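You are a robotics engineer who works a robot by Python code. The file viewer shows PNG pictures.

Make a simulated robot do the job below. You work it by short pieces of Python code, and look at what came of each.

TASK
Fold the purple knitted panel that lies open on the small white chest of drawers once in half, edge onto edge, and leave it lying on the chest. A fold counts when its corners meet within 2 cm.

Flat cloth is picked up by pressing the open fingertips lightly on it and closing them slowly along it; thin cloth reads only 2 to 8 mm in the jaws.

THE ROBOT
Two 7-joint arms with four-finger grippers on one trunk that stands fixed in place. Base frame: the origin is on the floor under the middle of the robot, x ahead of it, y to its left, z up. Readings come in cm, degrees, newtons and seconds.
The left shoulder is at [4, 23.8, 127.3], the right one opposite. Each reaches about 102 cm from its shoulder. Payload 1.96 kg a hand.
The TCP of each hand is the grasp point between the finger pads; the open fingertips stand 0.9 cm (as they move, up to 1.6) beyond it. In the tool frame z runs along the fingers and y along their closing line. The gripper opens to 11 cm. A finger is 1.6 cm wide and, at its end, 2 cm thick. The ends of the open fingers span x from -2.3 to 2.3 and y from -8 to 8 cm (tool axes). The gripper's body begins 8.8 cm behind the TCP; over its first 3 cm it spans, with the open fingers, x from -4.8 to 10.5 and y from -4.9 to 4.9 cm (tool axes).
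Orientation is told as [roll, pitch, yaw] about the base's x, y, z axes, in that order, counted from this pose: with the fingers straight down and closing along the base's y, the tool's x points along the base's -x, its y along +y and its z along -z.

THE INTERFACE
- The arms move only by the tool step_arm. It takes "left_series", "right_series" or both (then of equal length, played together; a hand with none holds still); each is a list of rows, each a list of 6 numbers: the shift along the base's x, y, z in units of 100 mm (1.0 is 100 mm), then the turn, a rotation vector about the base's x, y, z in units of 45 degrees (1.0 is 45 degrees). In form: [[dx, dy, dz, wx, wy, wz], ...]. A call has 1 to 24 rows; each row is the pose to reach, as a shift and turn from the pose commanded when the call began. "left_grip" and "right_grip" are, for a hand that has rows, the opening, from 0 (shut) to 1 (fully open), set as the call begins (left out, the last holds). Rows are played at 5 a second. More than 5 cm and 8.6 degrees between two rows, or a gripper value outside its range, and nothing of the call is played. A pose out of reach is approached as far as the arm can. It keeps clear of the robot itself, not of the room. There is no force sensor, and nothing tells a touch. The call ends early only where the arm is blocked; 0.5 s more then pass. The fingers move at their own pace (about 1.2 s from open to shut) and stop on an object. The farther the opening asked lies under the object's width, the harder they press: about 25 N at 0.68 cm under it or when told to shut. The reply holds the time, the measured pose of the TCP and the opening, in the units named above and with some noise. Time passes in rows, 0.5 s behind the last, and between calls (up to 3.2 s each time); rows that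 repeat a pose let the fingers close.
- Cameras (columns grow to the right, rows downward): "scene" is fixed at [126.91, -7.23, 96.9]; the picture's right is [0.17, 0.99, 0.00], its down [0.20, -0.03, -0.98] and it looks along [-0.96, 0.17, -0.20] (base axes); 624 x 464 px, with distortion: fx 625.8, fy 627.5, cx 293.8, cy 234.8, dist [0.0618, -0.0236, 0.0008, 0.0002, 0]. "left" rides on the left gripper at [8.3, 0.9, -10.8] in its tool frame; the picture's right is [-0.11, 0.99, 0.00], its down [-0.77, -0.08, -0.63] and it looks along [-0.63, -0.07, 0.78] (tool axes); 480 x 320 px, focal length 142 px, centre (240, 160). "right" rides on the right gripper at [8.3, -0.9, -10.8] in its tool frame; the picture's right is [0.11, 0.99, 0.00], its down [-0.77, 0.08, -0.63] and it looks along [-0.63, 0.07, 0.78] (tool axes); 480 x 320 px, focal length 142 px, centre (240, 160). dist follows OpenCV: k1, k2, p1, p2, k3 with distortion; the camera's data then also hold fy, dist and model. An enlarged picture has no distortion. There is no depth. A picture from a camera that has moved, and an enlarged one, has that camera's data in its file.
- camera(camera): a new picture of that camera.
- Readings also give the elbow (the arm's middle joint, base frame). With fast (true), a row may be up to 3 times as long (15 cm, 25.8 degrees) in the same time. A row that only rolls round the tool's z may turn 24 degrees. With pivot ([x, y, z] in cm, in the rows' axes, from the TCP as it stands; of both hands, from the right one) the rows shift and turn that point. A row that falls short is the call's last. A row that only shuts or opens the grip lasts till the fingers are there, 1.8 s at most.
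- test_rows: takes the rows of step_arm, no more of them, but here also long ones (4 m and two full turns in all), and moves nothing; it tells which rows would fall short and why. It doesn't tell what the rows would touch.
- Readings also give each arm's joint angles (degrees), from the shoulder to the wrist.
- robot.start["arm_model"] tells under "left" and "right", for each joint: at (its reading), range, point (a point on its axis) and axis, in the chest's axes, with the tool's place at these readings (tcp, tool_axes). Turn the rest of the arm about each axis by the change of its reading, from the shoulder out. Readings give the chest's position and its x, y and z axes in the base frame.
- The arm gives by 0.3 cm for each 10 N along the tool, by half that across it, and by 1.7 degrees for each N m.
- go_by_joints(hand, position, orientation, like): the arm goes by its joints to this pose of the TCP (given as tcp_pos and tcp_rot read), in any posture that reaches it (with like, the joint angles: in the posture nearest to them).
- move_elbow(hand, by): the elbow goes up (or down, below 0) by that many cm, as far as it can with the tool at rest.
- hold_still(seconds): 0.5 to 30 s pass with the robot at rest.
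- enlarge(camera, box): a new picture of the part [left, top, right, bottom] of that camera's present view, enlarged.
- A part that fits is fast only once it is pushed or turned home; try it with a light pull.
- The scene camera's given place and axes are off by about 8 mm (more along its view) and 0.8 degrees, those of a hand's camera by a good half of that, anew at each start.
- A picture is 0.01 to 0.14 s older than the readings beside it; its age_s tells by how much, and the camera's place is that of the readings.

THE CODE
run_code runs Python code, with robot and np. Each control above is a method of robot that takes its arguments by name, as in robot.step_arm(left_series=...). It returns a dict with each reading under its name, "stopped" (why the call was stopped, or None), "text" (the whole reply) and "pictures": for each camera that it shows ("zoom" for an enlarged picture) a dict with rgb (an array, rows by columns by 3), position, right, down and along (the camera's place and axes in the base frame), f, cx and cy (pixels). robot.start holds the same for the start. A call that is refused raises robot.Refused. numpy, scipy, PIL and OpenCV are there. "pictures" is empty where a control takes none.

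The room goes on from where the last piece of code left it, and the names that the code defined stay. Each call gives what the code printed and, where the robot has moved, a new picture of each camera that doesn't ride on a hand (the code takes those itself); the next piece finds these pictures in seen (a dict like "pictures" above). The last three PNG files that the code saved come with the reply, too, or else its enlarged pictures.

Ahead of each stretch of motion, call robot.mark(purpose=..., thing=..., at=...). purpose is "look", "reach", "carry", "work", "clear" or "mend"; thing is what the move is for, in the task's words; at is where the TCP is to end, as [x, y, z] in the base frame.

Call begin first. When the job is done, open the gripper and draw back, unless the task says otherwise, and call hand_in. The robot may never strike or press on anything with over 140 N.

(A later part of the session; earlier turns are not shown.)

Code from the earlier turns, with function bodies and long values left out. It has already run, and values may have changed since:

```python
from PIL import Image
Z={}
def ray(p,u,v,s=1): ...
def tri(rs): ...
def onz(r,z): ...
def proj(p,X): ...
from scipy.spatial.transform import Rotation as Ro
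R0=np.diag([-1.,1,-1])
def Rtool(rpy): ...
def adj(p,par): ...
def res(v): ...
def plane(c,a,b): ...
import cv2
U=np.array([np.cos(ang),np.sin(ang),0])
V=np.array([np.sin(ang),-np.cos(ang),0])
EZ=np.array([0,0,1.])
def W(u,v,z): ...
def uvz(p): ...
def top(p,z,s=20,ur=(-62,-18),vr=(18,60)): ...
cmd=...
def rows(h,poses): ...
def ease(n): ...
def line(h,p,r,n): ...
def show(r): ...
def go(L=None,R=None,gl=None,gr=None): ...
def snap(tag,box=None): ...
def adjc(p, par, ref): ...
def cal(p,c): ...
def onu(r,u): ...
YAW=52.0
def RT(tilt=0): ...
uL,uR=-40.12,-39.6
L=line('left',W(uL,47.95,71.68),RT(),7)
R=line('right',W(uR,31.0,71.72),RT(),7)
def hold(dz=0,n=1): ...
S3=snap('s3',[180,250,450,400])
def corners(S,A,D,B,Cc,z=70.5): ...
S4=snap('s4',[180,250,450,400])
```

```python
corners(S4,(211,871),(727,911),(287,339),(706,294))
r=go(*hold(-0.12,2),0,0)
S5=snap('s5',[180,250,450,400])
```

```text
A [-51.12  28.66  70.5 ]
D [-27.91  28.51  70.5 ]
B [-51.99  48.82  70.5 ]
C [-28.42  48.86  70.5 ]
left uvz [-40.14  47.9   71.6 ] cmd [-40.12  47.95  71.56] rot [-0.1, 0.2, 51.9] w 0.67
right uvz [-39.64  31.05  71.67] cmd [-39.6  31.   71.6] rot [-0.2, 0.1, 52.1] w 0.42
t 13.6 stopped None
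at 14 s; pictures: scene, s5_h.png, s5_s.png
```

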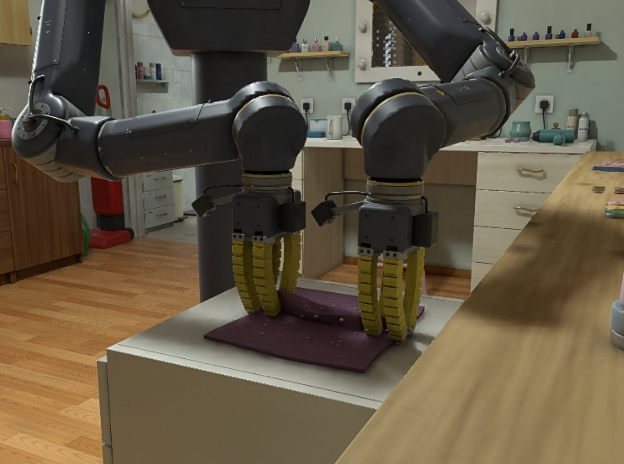

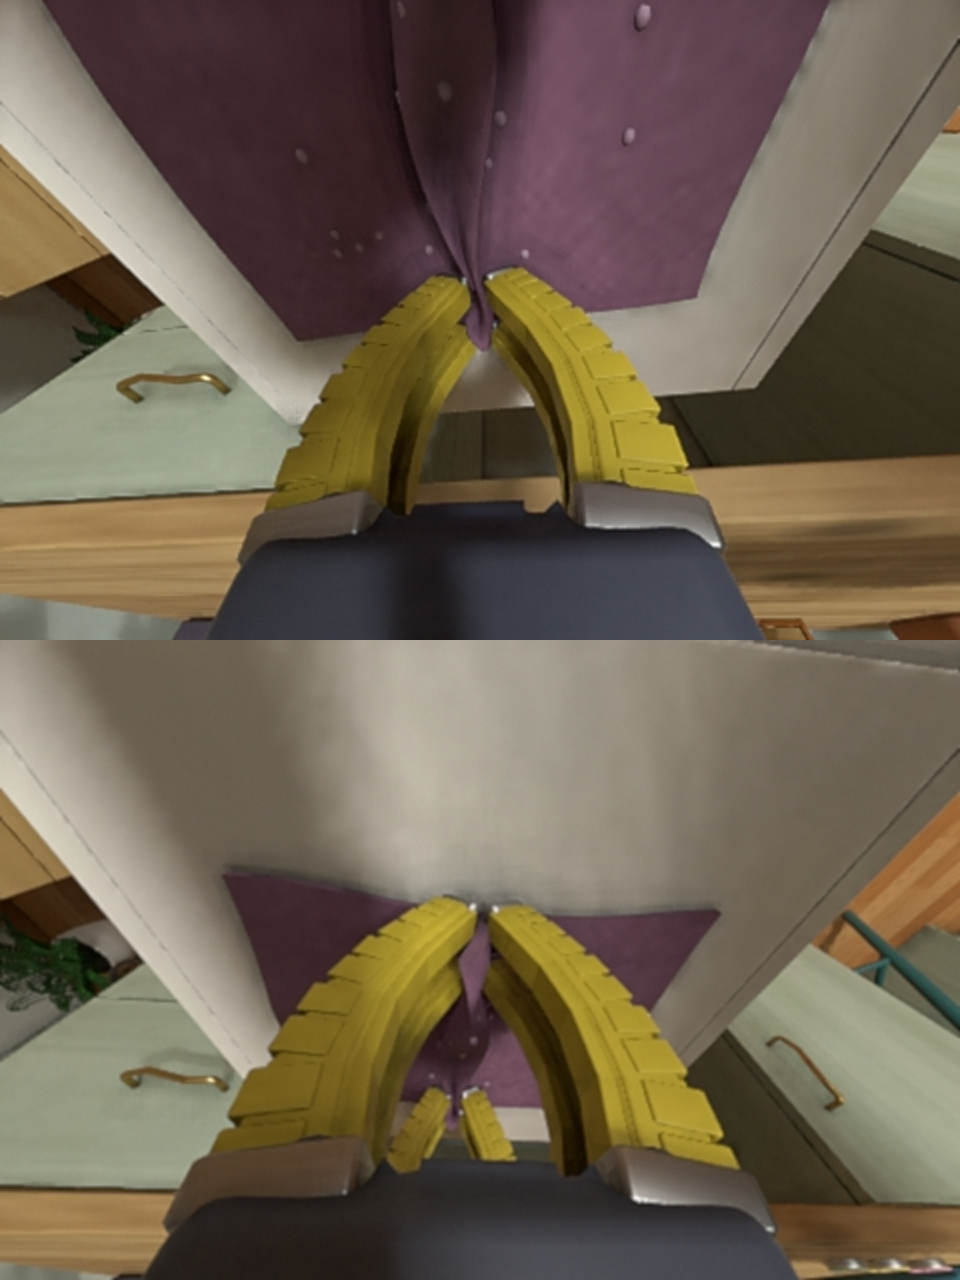

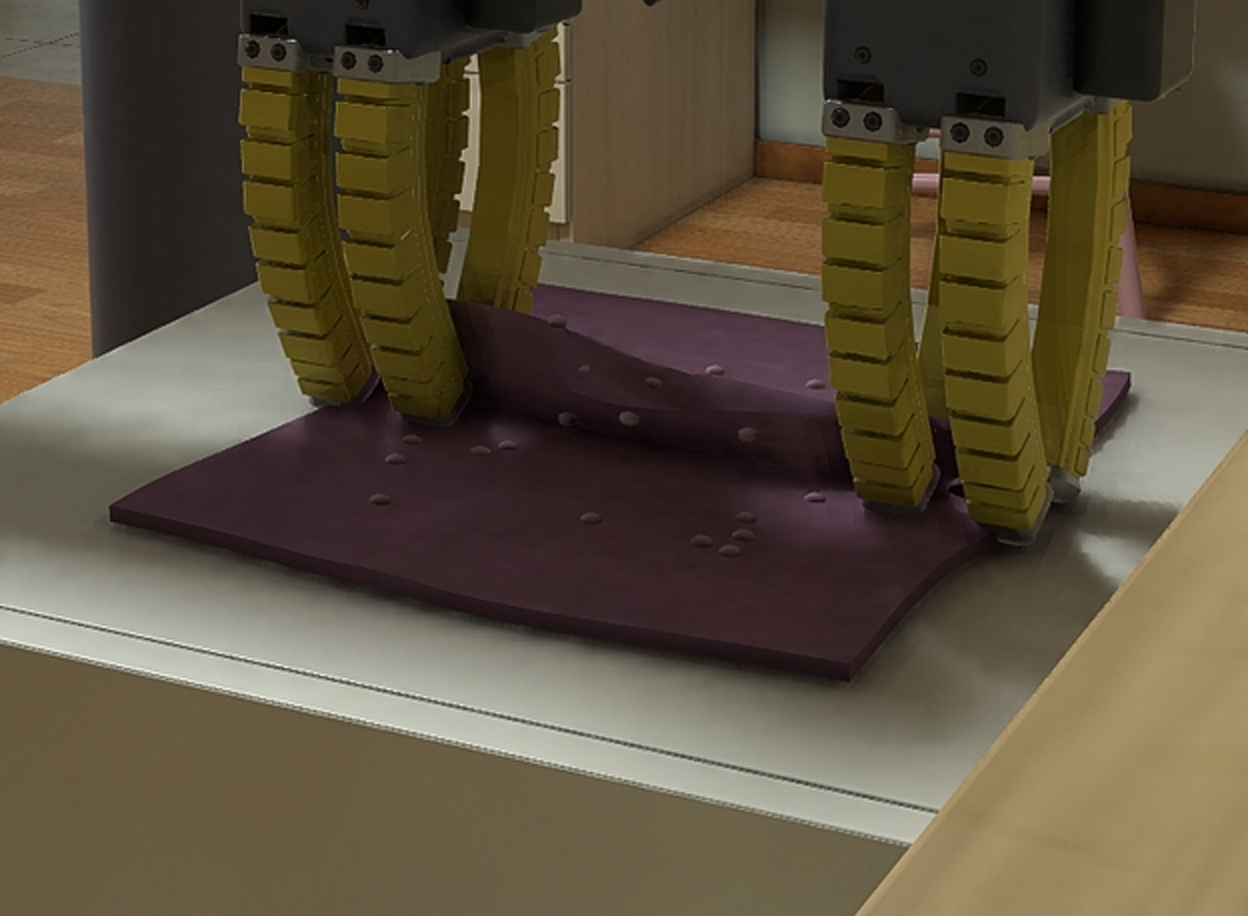

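```python
corners(S5,(224,874),(720,911),(298,341),(696,297))
pL0,pR0=cmd['left'][0].copy(),cmd['right'][0].copy()
du,dz=-8.0,13.9
L=[(pL0+U*du*s_**2+EZ*dz*s_,RT()) for s_ in ease(15)];R=[(pR0+U*du*s_**2+EZ*dz*s_,RT()) for s_ in ease(15)]
robot.mark(purpose='work',thing='purple knitted panel',at=list(map(float,R[-1][0])))
r=go(L,R)
S6=snap('s6',[150,170,450,400])
```

```text
A [-50.57  28.81  70.5 ]
D [-28.36  28.55  70.5 ]
B [-51.36  49.03  70.5 ]
C [-29.01  48.95  70.5 ]
left uvz [-48.05  47.9   85.31] cmd [-48.12  47.95  85.46] rot [-0.1, 0.1, 51.9] w 0.6
right uvz [-47.61  30.96  85.61] cmd [-47.6  31.   85.5] rot [0.0, 0.1, 52.1] w 0.23
t 17.0 stopped None
at 19 s; pictures: scene, s6_h.png, s6_s.png
```

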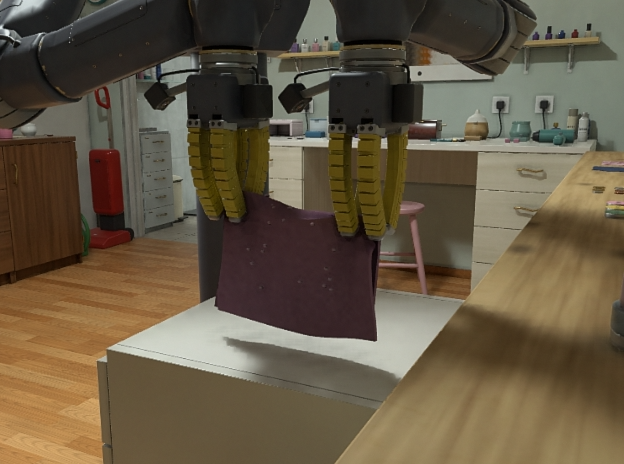

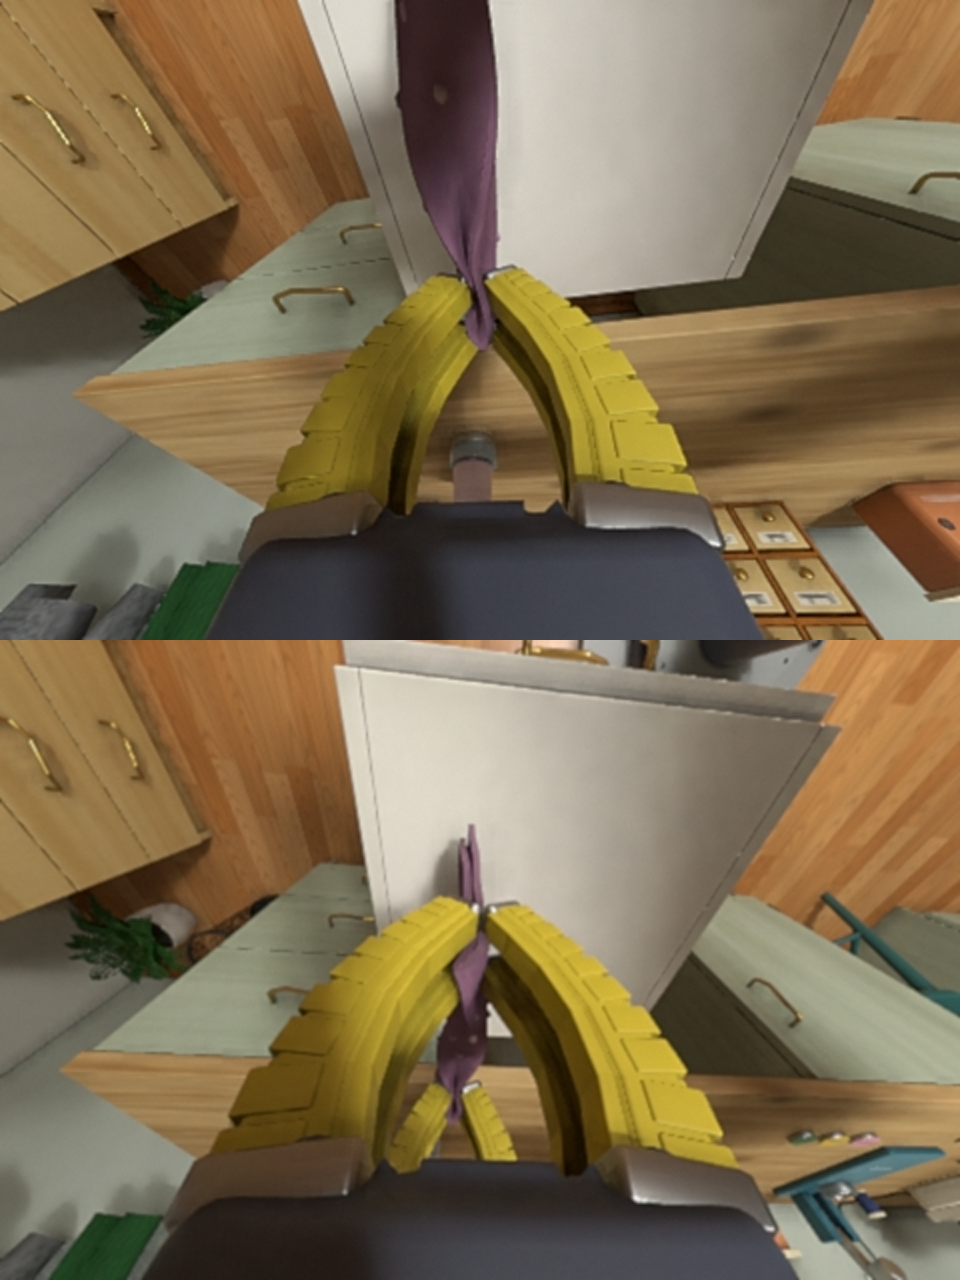

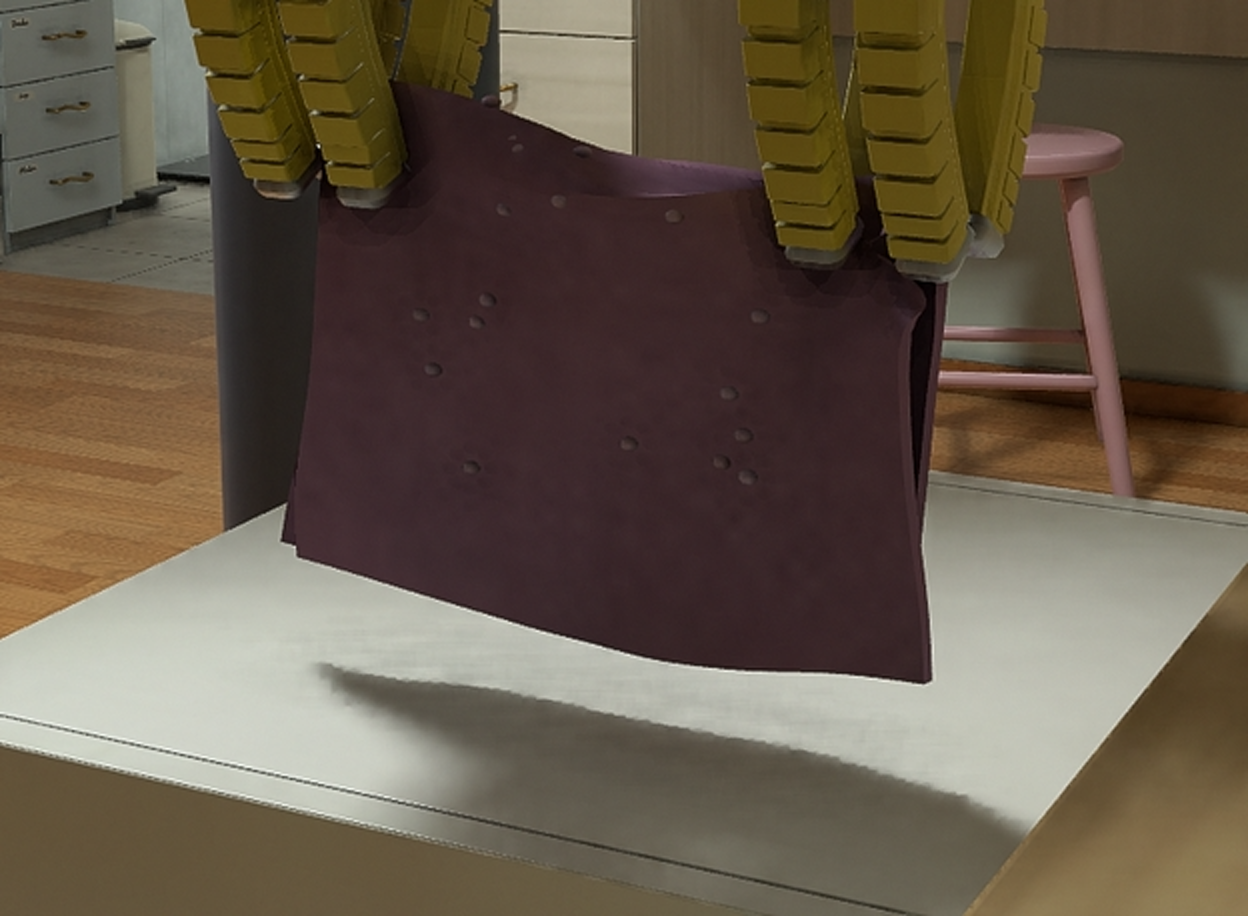

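```python
qs=cal(S6['s'],'s')
for uv,u in[((297,556),-48),((281,542),-47.5),((930,682),-48.4),((680,664),-48.3)]: print(uvz(onu(ray(qs,*uv,2),u)))
from scipy.interpolate import CubicSpline
wp=np.array([(0,0,0),(2.3,-2.0,3),(6.1,-4.1,10),(10.6,-7.1,20),(14.6,-10.3,30),(17.0,-12.5,35)])
d=np.r_[0,np.cumsum(np.linalg.norm(np.diff(wp[:,:2],axis=0),axis=1))]; cs=CubicSpline(d/d[-1],wp,bc_type='natural')
pL0,pR0=cmd['left'][0].copy(),cmd['right'][0].copy()
P=cs(ease(22))
L=[(pL0+U*a+EZ*b,RT(c)) for a,b,c in P];R=[(pR0+U*a+EZ*b,RT(c)) for a,b,c in P]
t=robot.test_rows(left_series=rows('left',L),right_series=rows('right',R))['text'];print(t)
if 'every row is in reach' in t:
    robot.mark(purpose='work',thing='purple knitted panel',at=list(map(float,R[-1][0])))
    r=go(L,R)
    S7=snap('s7',[220,220,460,390])
```

```text
[-48.    28.95  72.9 ]
[-47.5   28.02  73.05]
[-48.4   49.28  72.68]
[-48.3   41.92  71.85]
every row is in reach
left uvz [-31.04  48.08  72.99] cmd [-31.12  47.95  72.96] rot [-34.7, -0.6, 52.2] w 0.37
right uvz [-30.51  31.02  73.15] cmd [-30.6  31.   73. ] rot [-34.9, -0.8, 52.4] w 0.31
t 27.7 stopped None
at 28 s; pictures: scene, s7_h.png, s7_s.png
```

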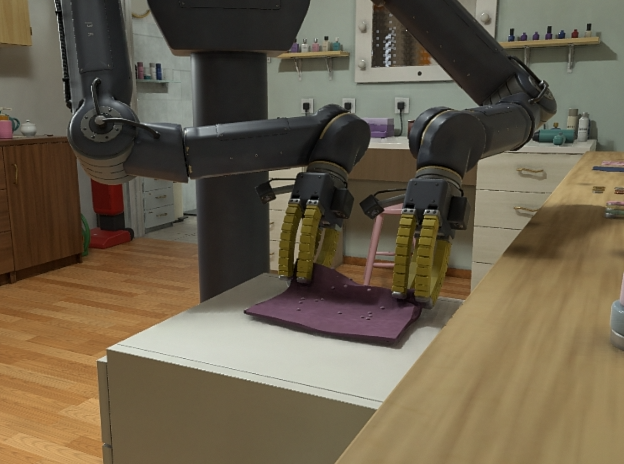

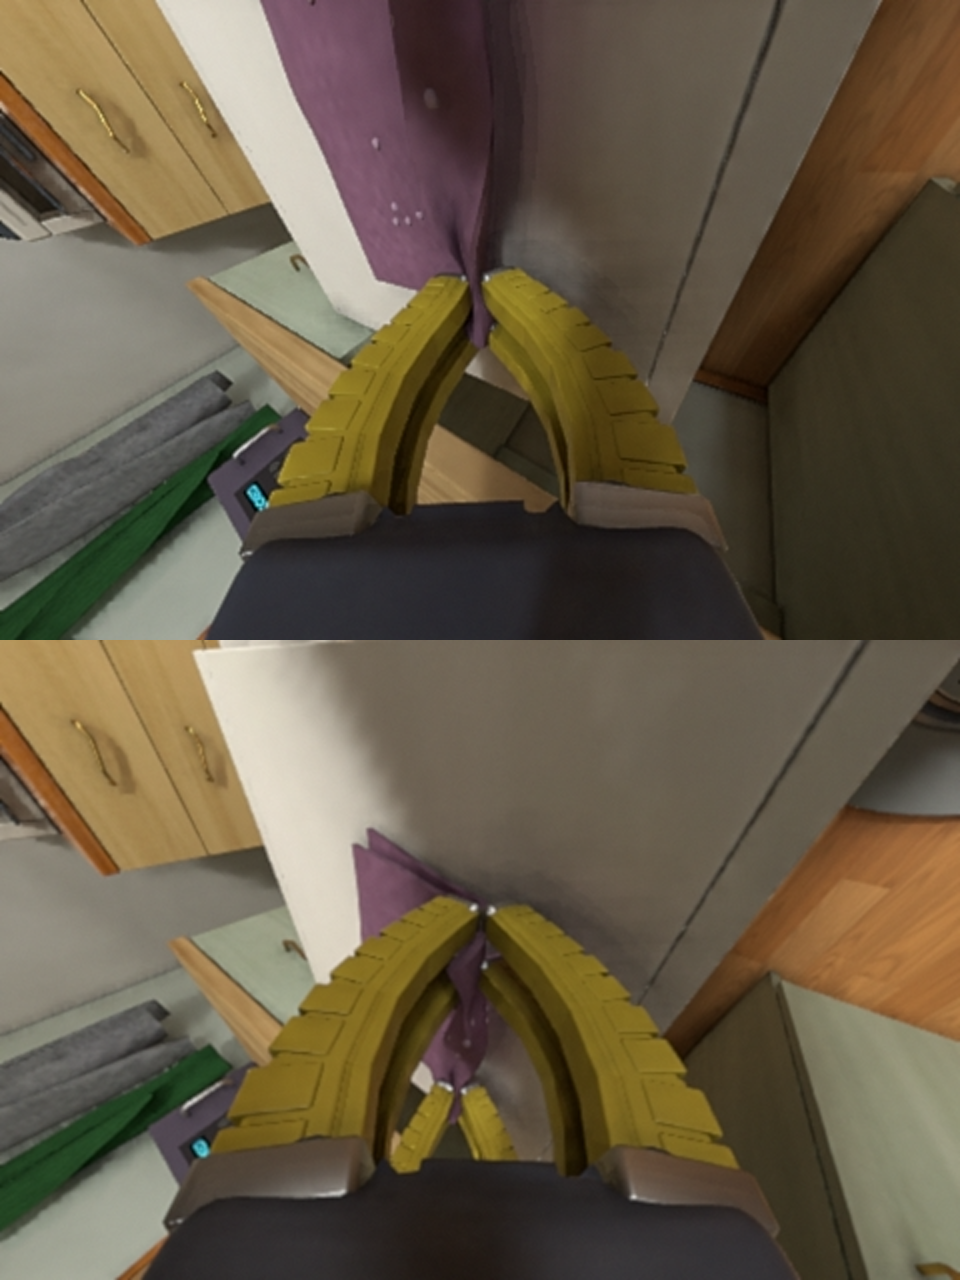

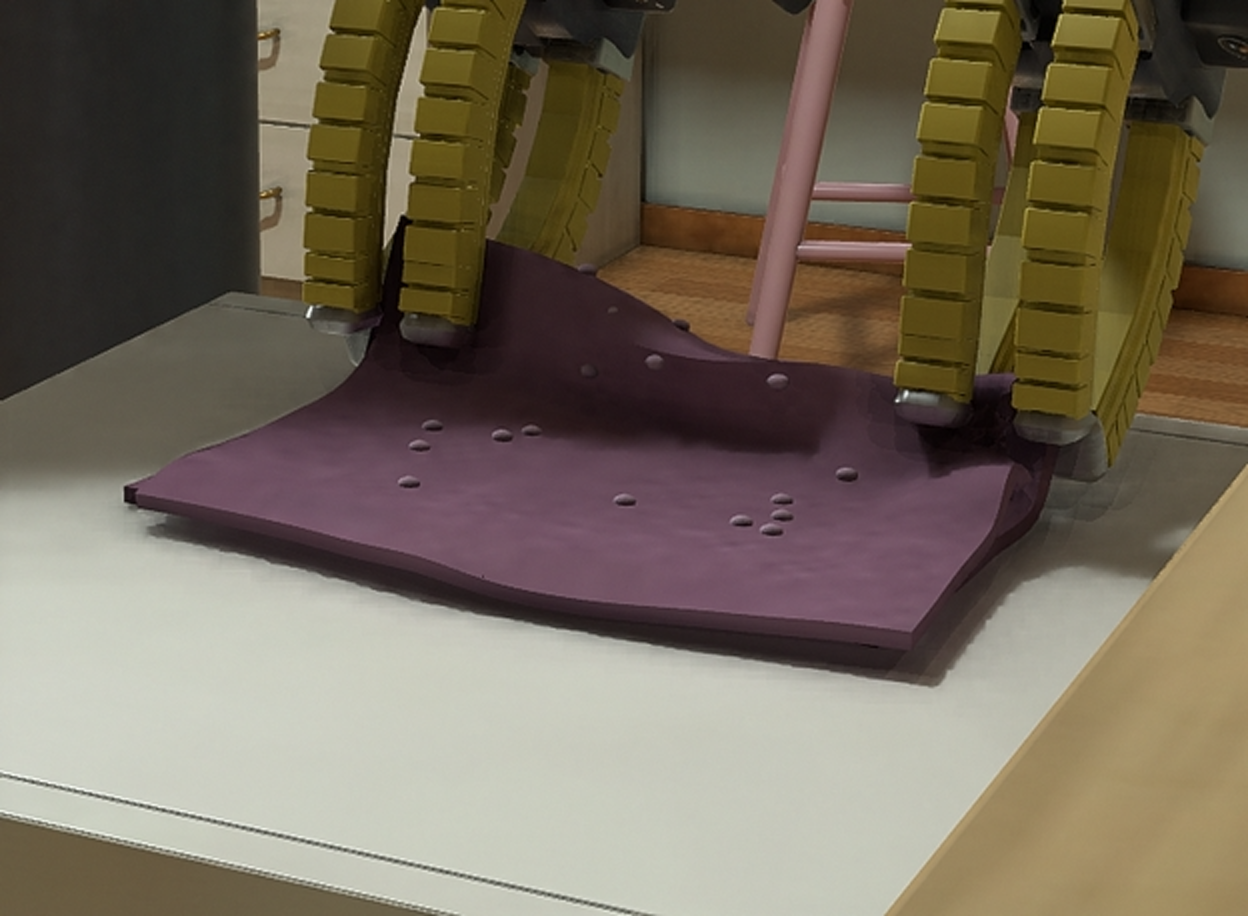

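```python
qs,qr,ql=cal(S7['s'],'s'),cal(S7['right'],'r'),cal(S7['left'],'l')
for k,q,uv,suv in[('A',qr,(353,844-640),(137,494)),('D',qr,(370,828-640),(124,487)),('B',ql,(375,280),(911,632))]:
    x,e=tri([ray(q,*uv,2),ray(qs,*suv,2)]); print(k,uvz(x),np.array(e))
for nm,c,box in [('a','scene',[235,285,315,345]),('b','scene',[365,295,445,355]),('c','right',[160,80,270,153])]:
    z=robot.enlarge(camera=c,box=box)['pictures']['zoom']; Z[nm]=z
    Image.fromarray(cv2.resize(z['rgb'],None,fx=2,fy=2,interpolation=cv2.INTER_CUBIC)).save(nm+'.png')
```

```text
A [-42.23  29.34  70.87] [0.05 0.05]
D [-40.85  28.11  70.44] [0.08 0.08]
B [-42.81  49.45  71.05] [0.02 0.02]
at 28 s; pictures: a.png, b.png, c.png
```

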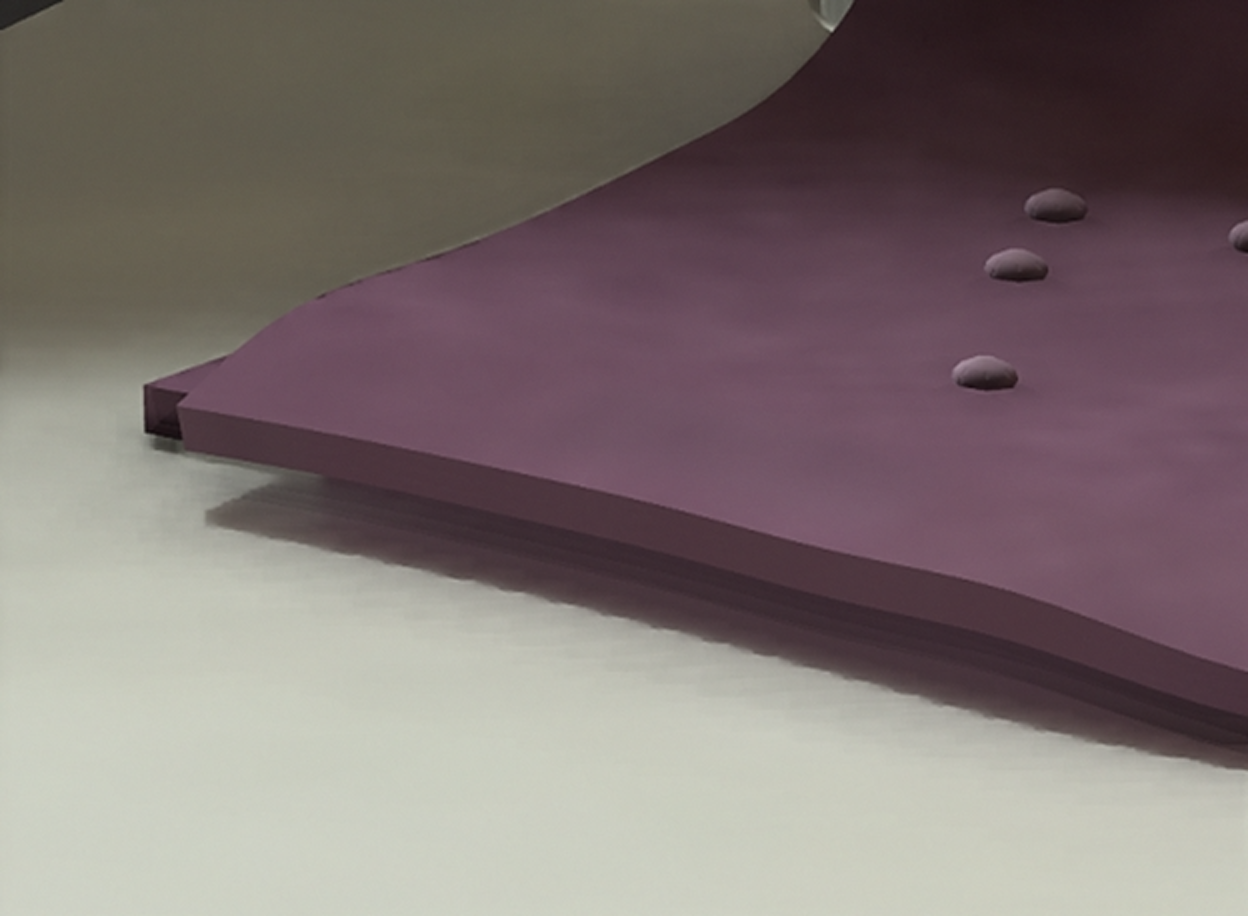

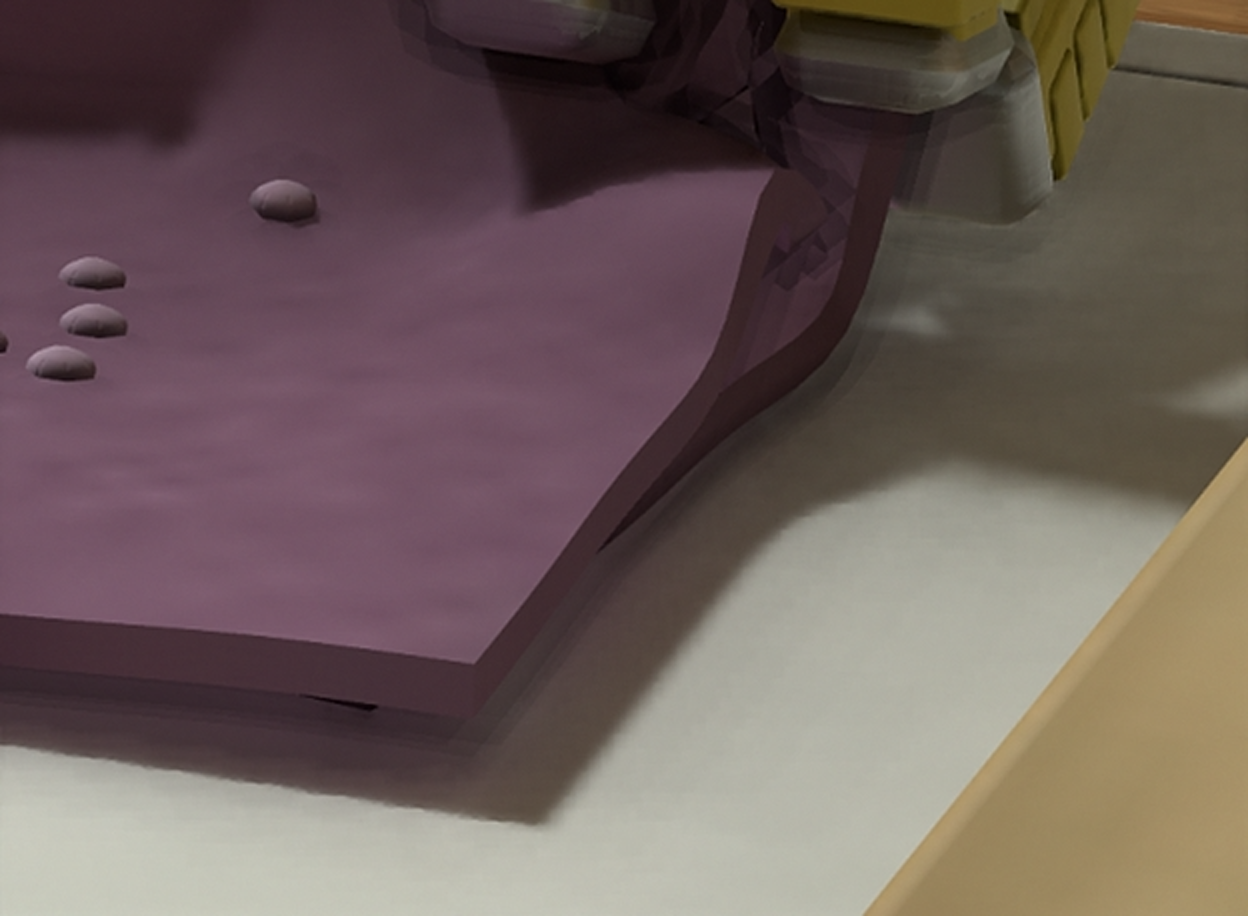

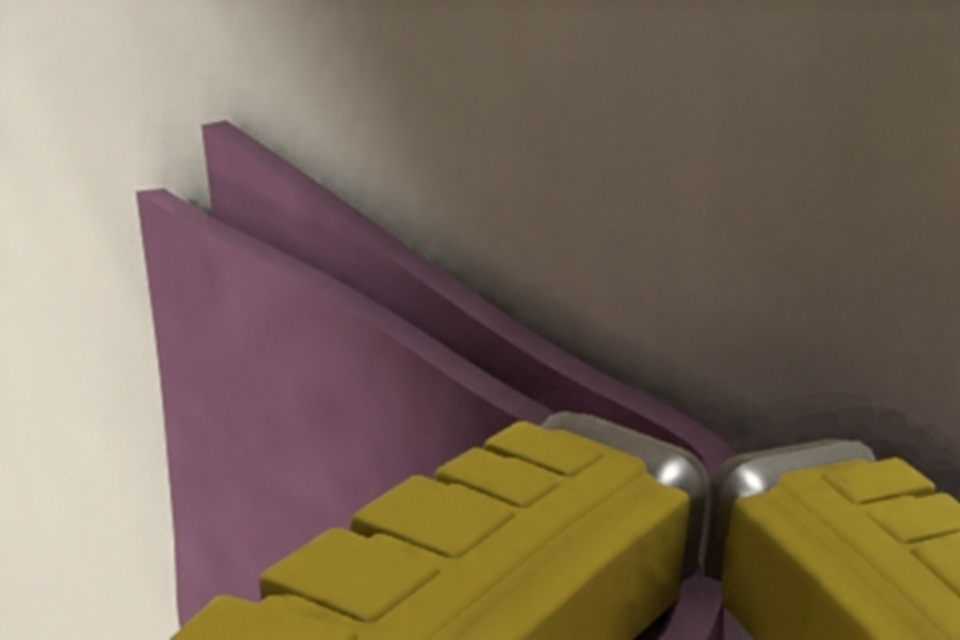

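```python
qa,qb,qc=cal(Z['a'],'s'),cal(Z['b'],'s'),cal(Z['c'],'r')
for k,uv,suv in[('Atop',(137,192),(179,405)),('Abot',(163,189),(185,450)),('Dtop',(202,125),(144,385)),('Dbot',(227,121),(145,433))]:
    x,e=tri([ray(qc,*uv,2),ray(qa,*suv,2)]); print(k,uvz(x),np.array(e))
for z in(69.95,70.0,70.1): print('Cbot',uvz(onz(ray(qb,377,709,2),z)))
print('Bbot',uvz(onz(ray(qb,472,716,2),70.6)),'Btop',uvz(onz(ray(qb,475,662,2),71.05)))
def onv(r,v):
    o,d=r; return o+d*(v-o@V)/(d@V)
print('lower layer edge',[uvz(onv(ray(qb,*uv,2),49.3)) for uv in[(600,550),(720,440),(830,355),(885,210)]])
print('lower finger',uvz(onv(ray(qb,1010,222,2),50.0)))
for tl in(50,55,60,65):
    L=line('left',W(-30.1,47.95,72.9),RT(tl),8);R=line('right',W(-29.6,31,72.9),RT(tl),8)
    print(tl,robot.test_rows(left_series=rows('left',L),right_series=rows('right',R))['text'])
print(r['text'])
```

```text
Atop [-42.31  29.36  70.91] [0.05 0.05]
Abot [-42.26  29.38  70.5 ] [0.05 0.05]
Dtop [-41.05  28.21  70.52] [0.05 0.05]
Dbot [-41.06  28.22  70.09] [0.05 0.05]
Cbot [-41.33  48.26  69.95]
Cbot [-41.46  48.3   70.  ]
Cbot [-41.7   48.38  70.1 ]
Bbot [-42.72  49.46  70.6 ] Btop [-42.78  49.49  71.05]
lower layer edge [array([-39.19,  49.3 ,  70.69]), array([-36.1 ,  49.3 ,  70.59]), array([-33.05,  49.3 ,  70.35]), array([-31.57,  49.3 ,  71.17])]
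lower finger [-30.19  50.    70.76]
50 every row is in reach
55 every row is in reach
60 every row is in reach
65 every row is in reach
time: 27.7
left_tcp_pos: [53.62, 20.0, 72.99]
left_tcp_rot: [-34.7, -0.6, 52.2]
left_gripper_width: 0.37
left_joint angles: [21.5, 42.1, -51.1, 106.1, 51.6, -62.0, 119.4]
left_elbow: [18.6, 51.52, 96.13]
right_tcp_pos: [43.0, 6.64, 73.15]
right_tcp_rot: [-34.9, -0.8, 52.4]
right_gripper_width: 0.31
right_joint angles: [35.1, -0.7, -85.7, 92.7, 66.4, -150.3, 90.4]
right_elbow: [29.59, -20.03, 91.4]
left joints allow a turn about the tool's z of: [360.0, -100.0]
right joints allow a turn about the tool's z of: [110.0, -270.0]
chest position: [0.02, -0.06, 127.25]
chest axes: [[1.0, 0.0, 0.0], [0.0, 1.0, 0.0], [0.0, 0.0, 1.0]]
at 28 s; pictures: scene
```

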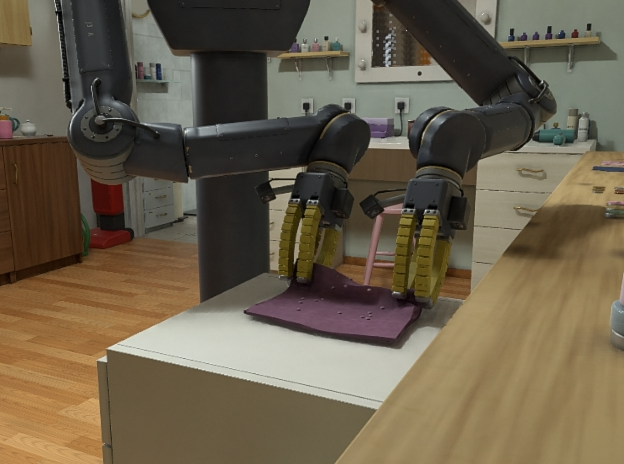

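```python
def prof(S,pts,h='right'):
    q=cal(S[h],h[0]); Rm=np.c_[S[h]['right'],S[h]['down'],S[h]['along']]
    T=cmd[h][1].as_matrix()@R0; p=cmd[h][0]; out=[]
    for uv in pts:
        o,d=ray(q,uv[0],uv[1]%640,2); o=T.T@(o-p); d=T.T@d
        out.append(o+d*(2.2-o[0])/d[0])
    return np.array(out)
Pf=prof(S7,[(520,905),(530,907),(560,926),(585,950),(607,975),(635,1010),(660,1045),(690,1100),(703,1140)])
print(Pf)
for tl in(35,50,55,60,65): print(tl,Pf[:,1]*np.sin(np.radians(tl))+Pf[:,2]*np.cos(np.radians(tl)))
```

```text
[[ 2.2   1.65  0.72]
 [ 2.2   2.1   0.63]
 [ 2.2   3.15 -0.78]
 [ 2.2   3.74 -2.34]
 [ 2.2   4.1  -3.68]
 [ 2.2   4.4  -5.18]
 [ 2.2   4.55 -6.36]
 [ 2.2   4.5  -7.79]
 [ 2.2   4.28 -8.59]]
35 [ 1.54  1.72  1.17  0.23 -0.66 -1.72 -2.6  -3.8  -4.58]
50 [ 1.73  2.01  1.92  1.37  0.78  0.04 -0.6  -1.56 -2.24]
55 [ 1.77  2.08  2.14  1.73  1.25  0.63  0.08 -0.78 -1.42]
60 [ 1.79  2.13  2.34  2.07  1.71  1.22  0.76  0.01 -0.58]
65 [1.8  2.17 2.53 2.41 2.16 1.8  1.44 0.79 0.25]
at 28 s; pictures: none, as the robot has not moved
```

```python
L=line('left',W(-29.85,47.95,72.85),RT(60),9);R=line('right',W(-29.3,31,72.85),RT(60),9)
t=robot.test_rows(left_series=rows('left',L),right_series=rows('right',R))['text'];print(t)
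robot.mark(purpose='work',thing='purple knitted panel',at=list(map(float,R[-1][0])))
r=go(L,R); print(r['left_elbow'],r['right_elbow'])
def zooms(lst):
    for nm,c,box in lst:
        z=robot.enlarge(camera=c,box=box)['pictures']['zoom']; Z[nm]=z
        Image.fromarray(cv2.resize(z['rgb'],None,fx=2,fy=2,interpolation=cv2.INTER_CUBIC)).save(nm+'.png')
zooms([('a','scene',[235,285,315,345]),('b','scene',[365,295,445,355]),('c','right',[160,80,270,153])])
```

```text
every row is in reach
left uvz [-29.73  47.98  72.97] cmd [-29.85  47.95  72.85] rot [-59.9, -1.3, 52.6] w 0.35
right uvz [-29.21  30.95  72.82] cmd [-29.3   31.    72.85] rot [-60.0, -1.2, 52.6] w 0.38
t 30.4 stopped None
[10.38, 51.94, 93.89] [22.86, -14.96, 88.2]
at 30 s; pictures: scene, a.png, b.png, c.png
```

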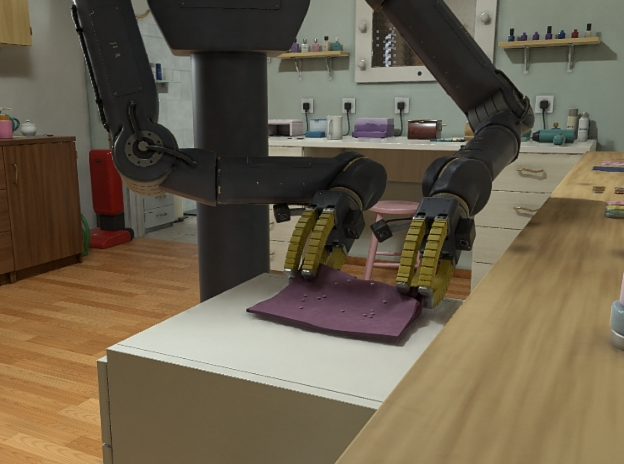

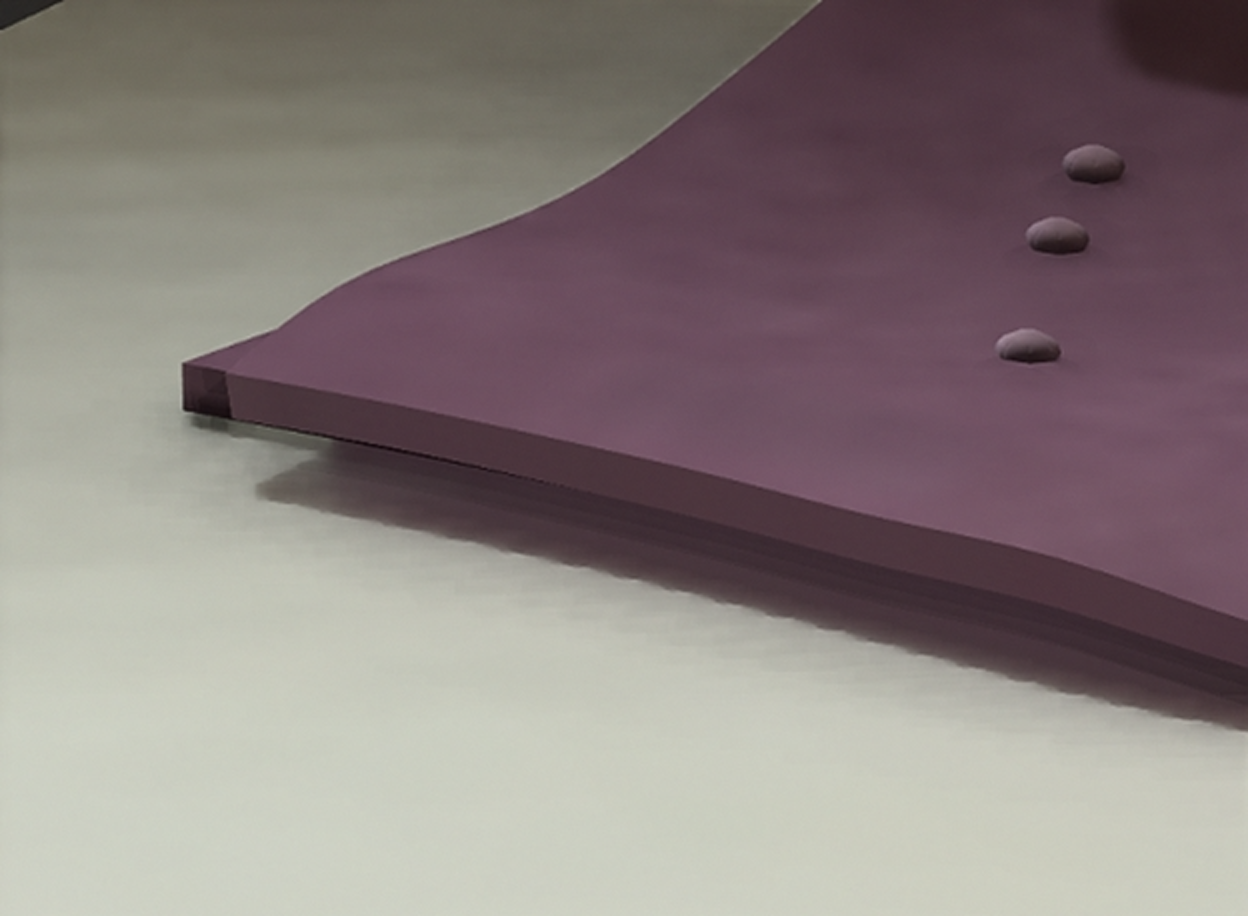

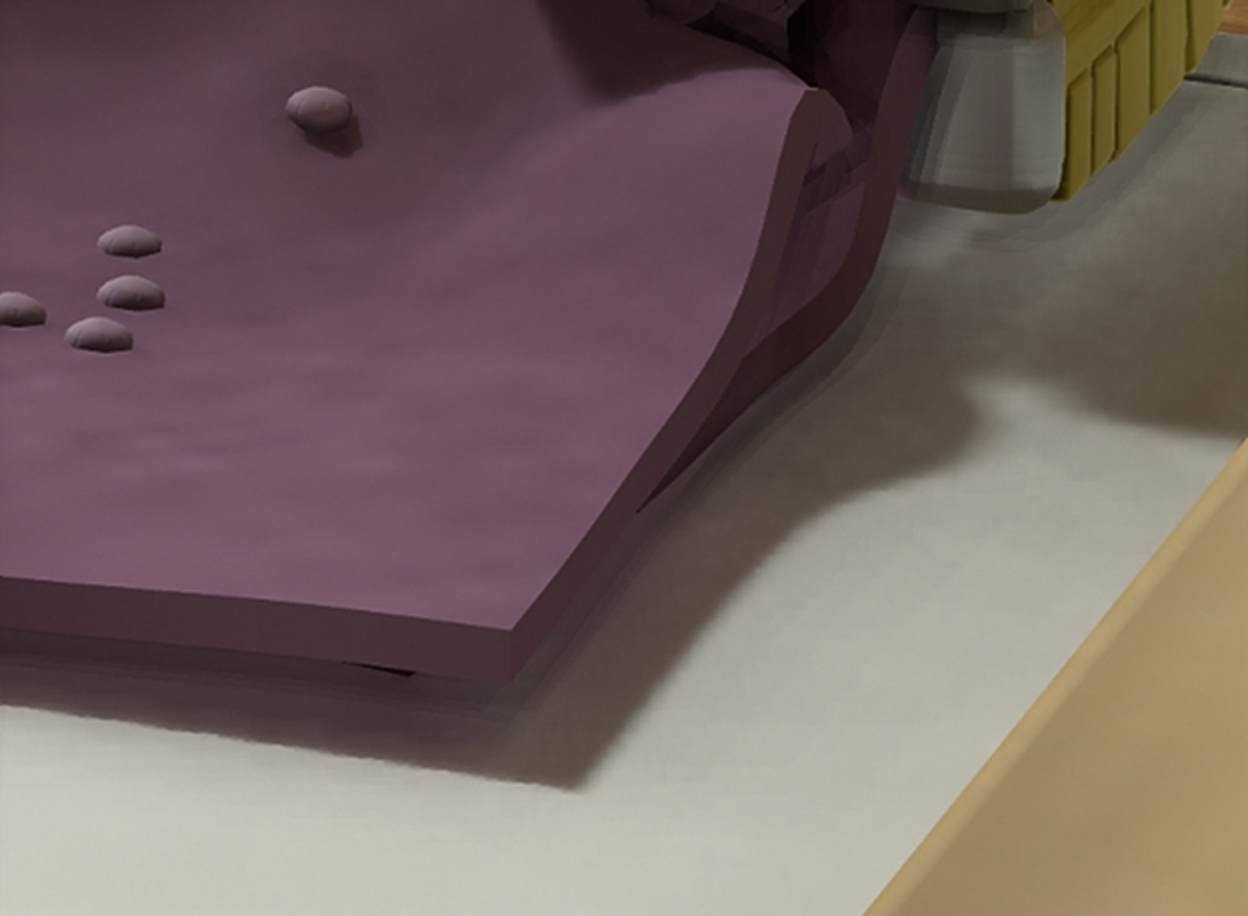

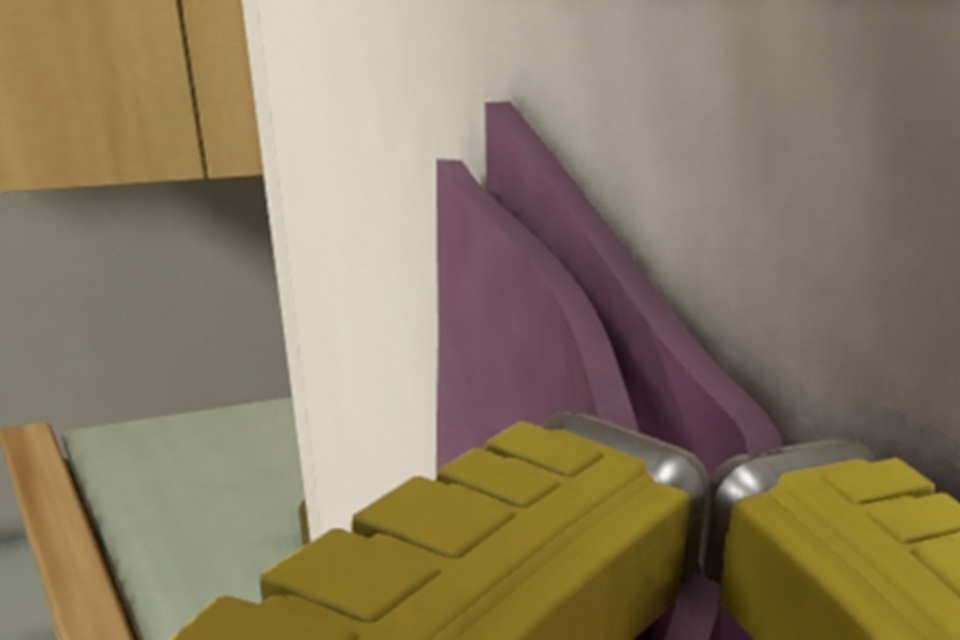

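```python
qa,qb,qc=cal(Z['a'],'s'),cal(Z['b'],'s'),cal(Z['c'],'r')
for k,uv,suv in[('Atop',(437,159),(226,373)),('Abot',(461,161),(232,417)),('Dtop',(486,103),(183,362)),('Dbot',(510,102),(184,410))]:
    x,e=tri([ray(qc,*uv,2),ray(qa,*suv,2)]); print(k,uvz(x),np.array(e))
for z in(70.0,70.1): print('Cbot',uvz(onz(ray(qb,414,675,2),z)))
print('Bbot',uvz(onz(ray(qb,510,681,2),70.6)),'Btop',uvz(onz(ray(qb,513,630,2),71.05)))
S8=snap('s8',[230,240,450,370])
```

```text
Atop [-41.43  29.32  70.89] [0.09 0.09]
Abot [-41.38  29.35  70.49] [0.1 0.1]
Dtop [-40.29  28.18  70.47] [0.1 0.1]
Dbot [-40.31  28.19  70.04] [0.09 0.09]
Cbot [-40.66  48.32  70.  ]
Cbot [-40.9  48.4  70.1]
Bbot [-41.92  49.49  70.6 ] Btop [-42.03  49.53  71.05]
at 30 s; pictures: s8_h.png, s8_s.png
```

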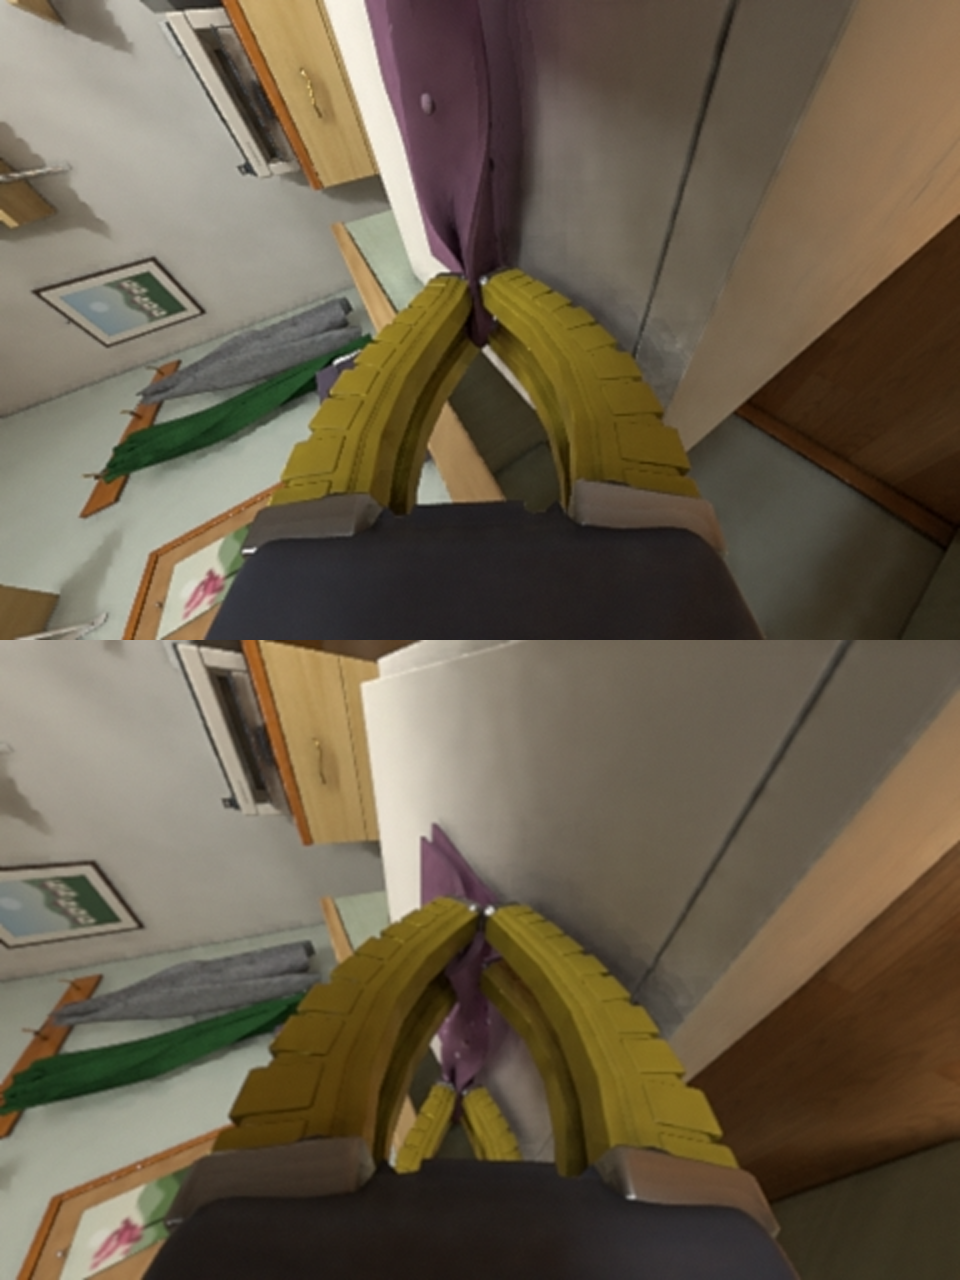

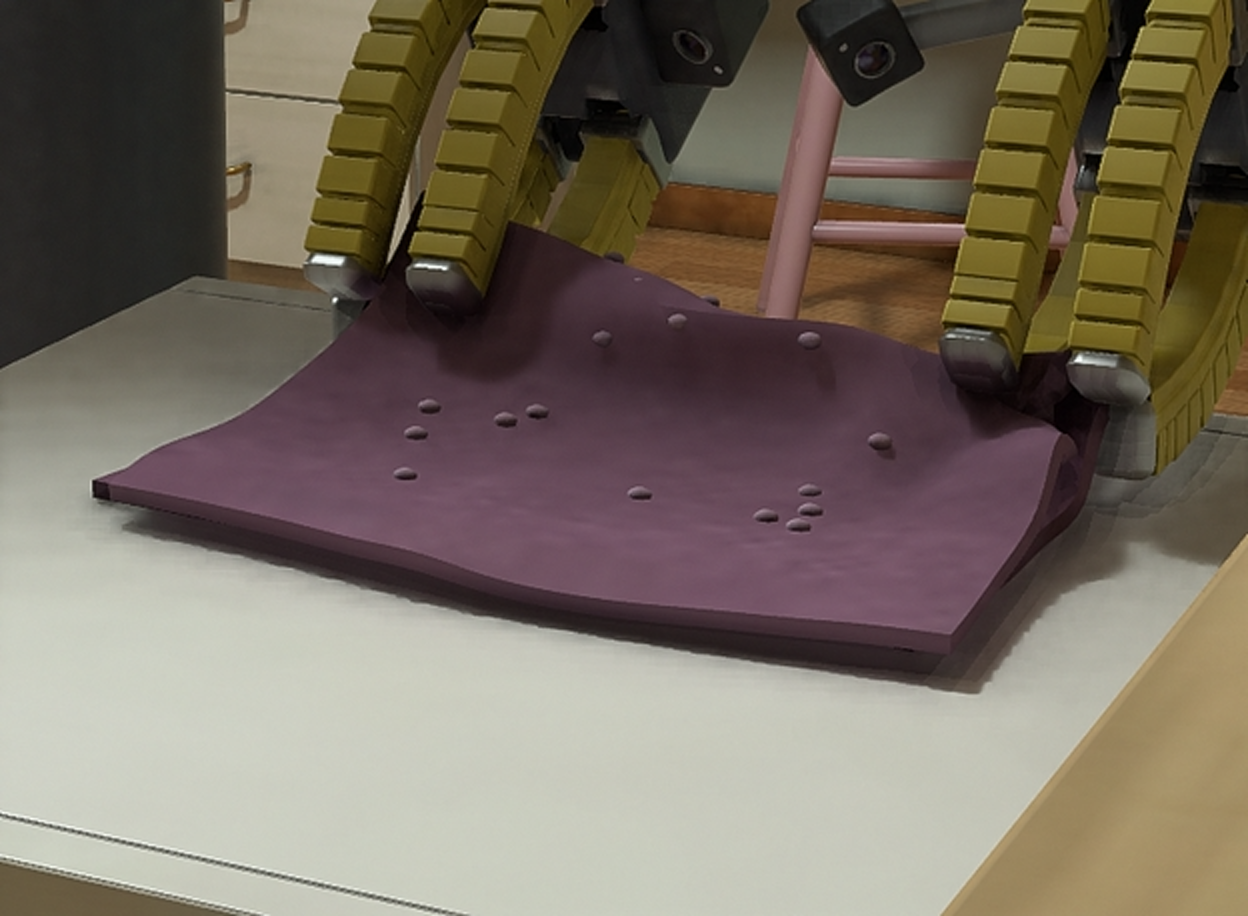

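```python
pL0,pR0=cmd['left'][0].copy(),cmd['right'][0].copy()
P=[(0,0.7,60),(0,1.5,60),(0.1,1.9,60),(0.5,2.0,59),(1.2,2.0,58),(1.9,2.0,57),(2.3,2.0,56)]
L=[(pL0+U*a+EZ*b,RT(c)) for a,b,c in P];R=[(pR0+U*a+EZ*b,RT(c)) for a,b,c in P]
P2=[(6.5,2.2,48),(8,10,30)]
print(robot.test_rows(left_series=rows('left',L+[(pL0+U*a+EZ*b,RT(c)) for a,b,c in P2]),right_series=rows('right',R+[(pR0+U*a+EZ*b,RT(c)) for a,b,c in P2]))['text'])
robot.mark(purpose='clear',thing='purple knitted panel',at=list(map(float,pR0+U*8+EZ*12)))
r=go(L,R,0.4,0.4)
S9=snap('s9',[230,240,450,370])
```

```text
right hand would fall short: row 4, 5, 6, 7, 8, 9 (row 4: the arm would meet the robot's body; short by 0.5 cm and 1.0 degrees; another posture of the arm reaches the last pose)
left uvz [-29.78  47.94  74.6 ] cmd [-27.55  47.95  74.85] rot [-59.9, -1.2, 52.8] w 4.49
right uvz [-29.35  30.97  74.37] cmd [-27.    31.    74.85] rot [-59.8, -1.3, 52.6] w 4.53
t 31.2 stopped None
at 31 s; pictures: scene, s9_h.png, s9_s.png
```

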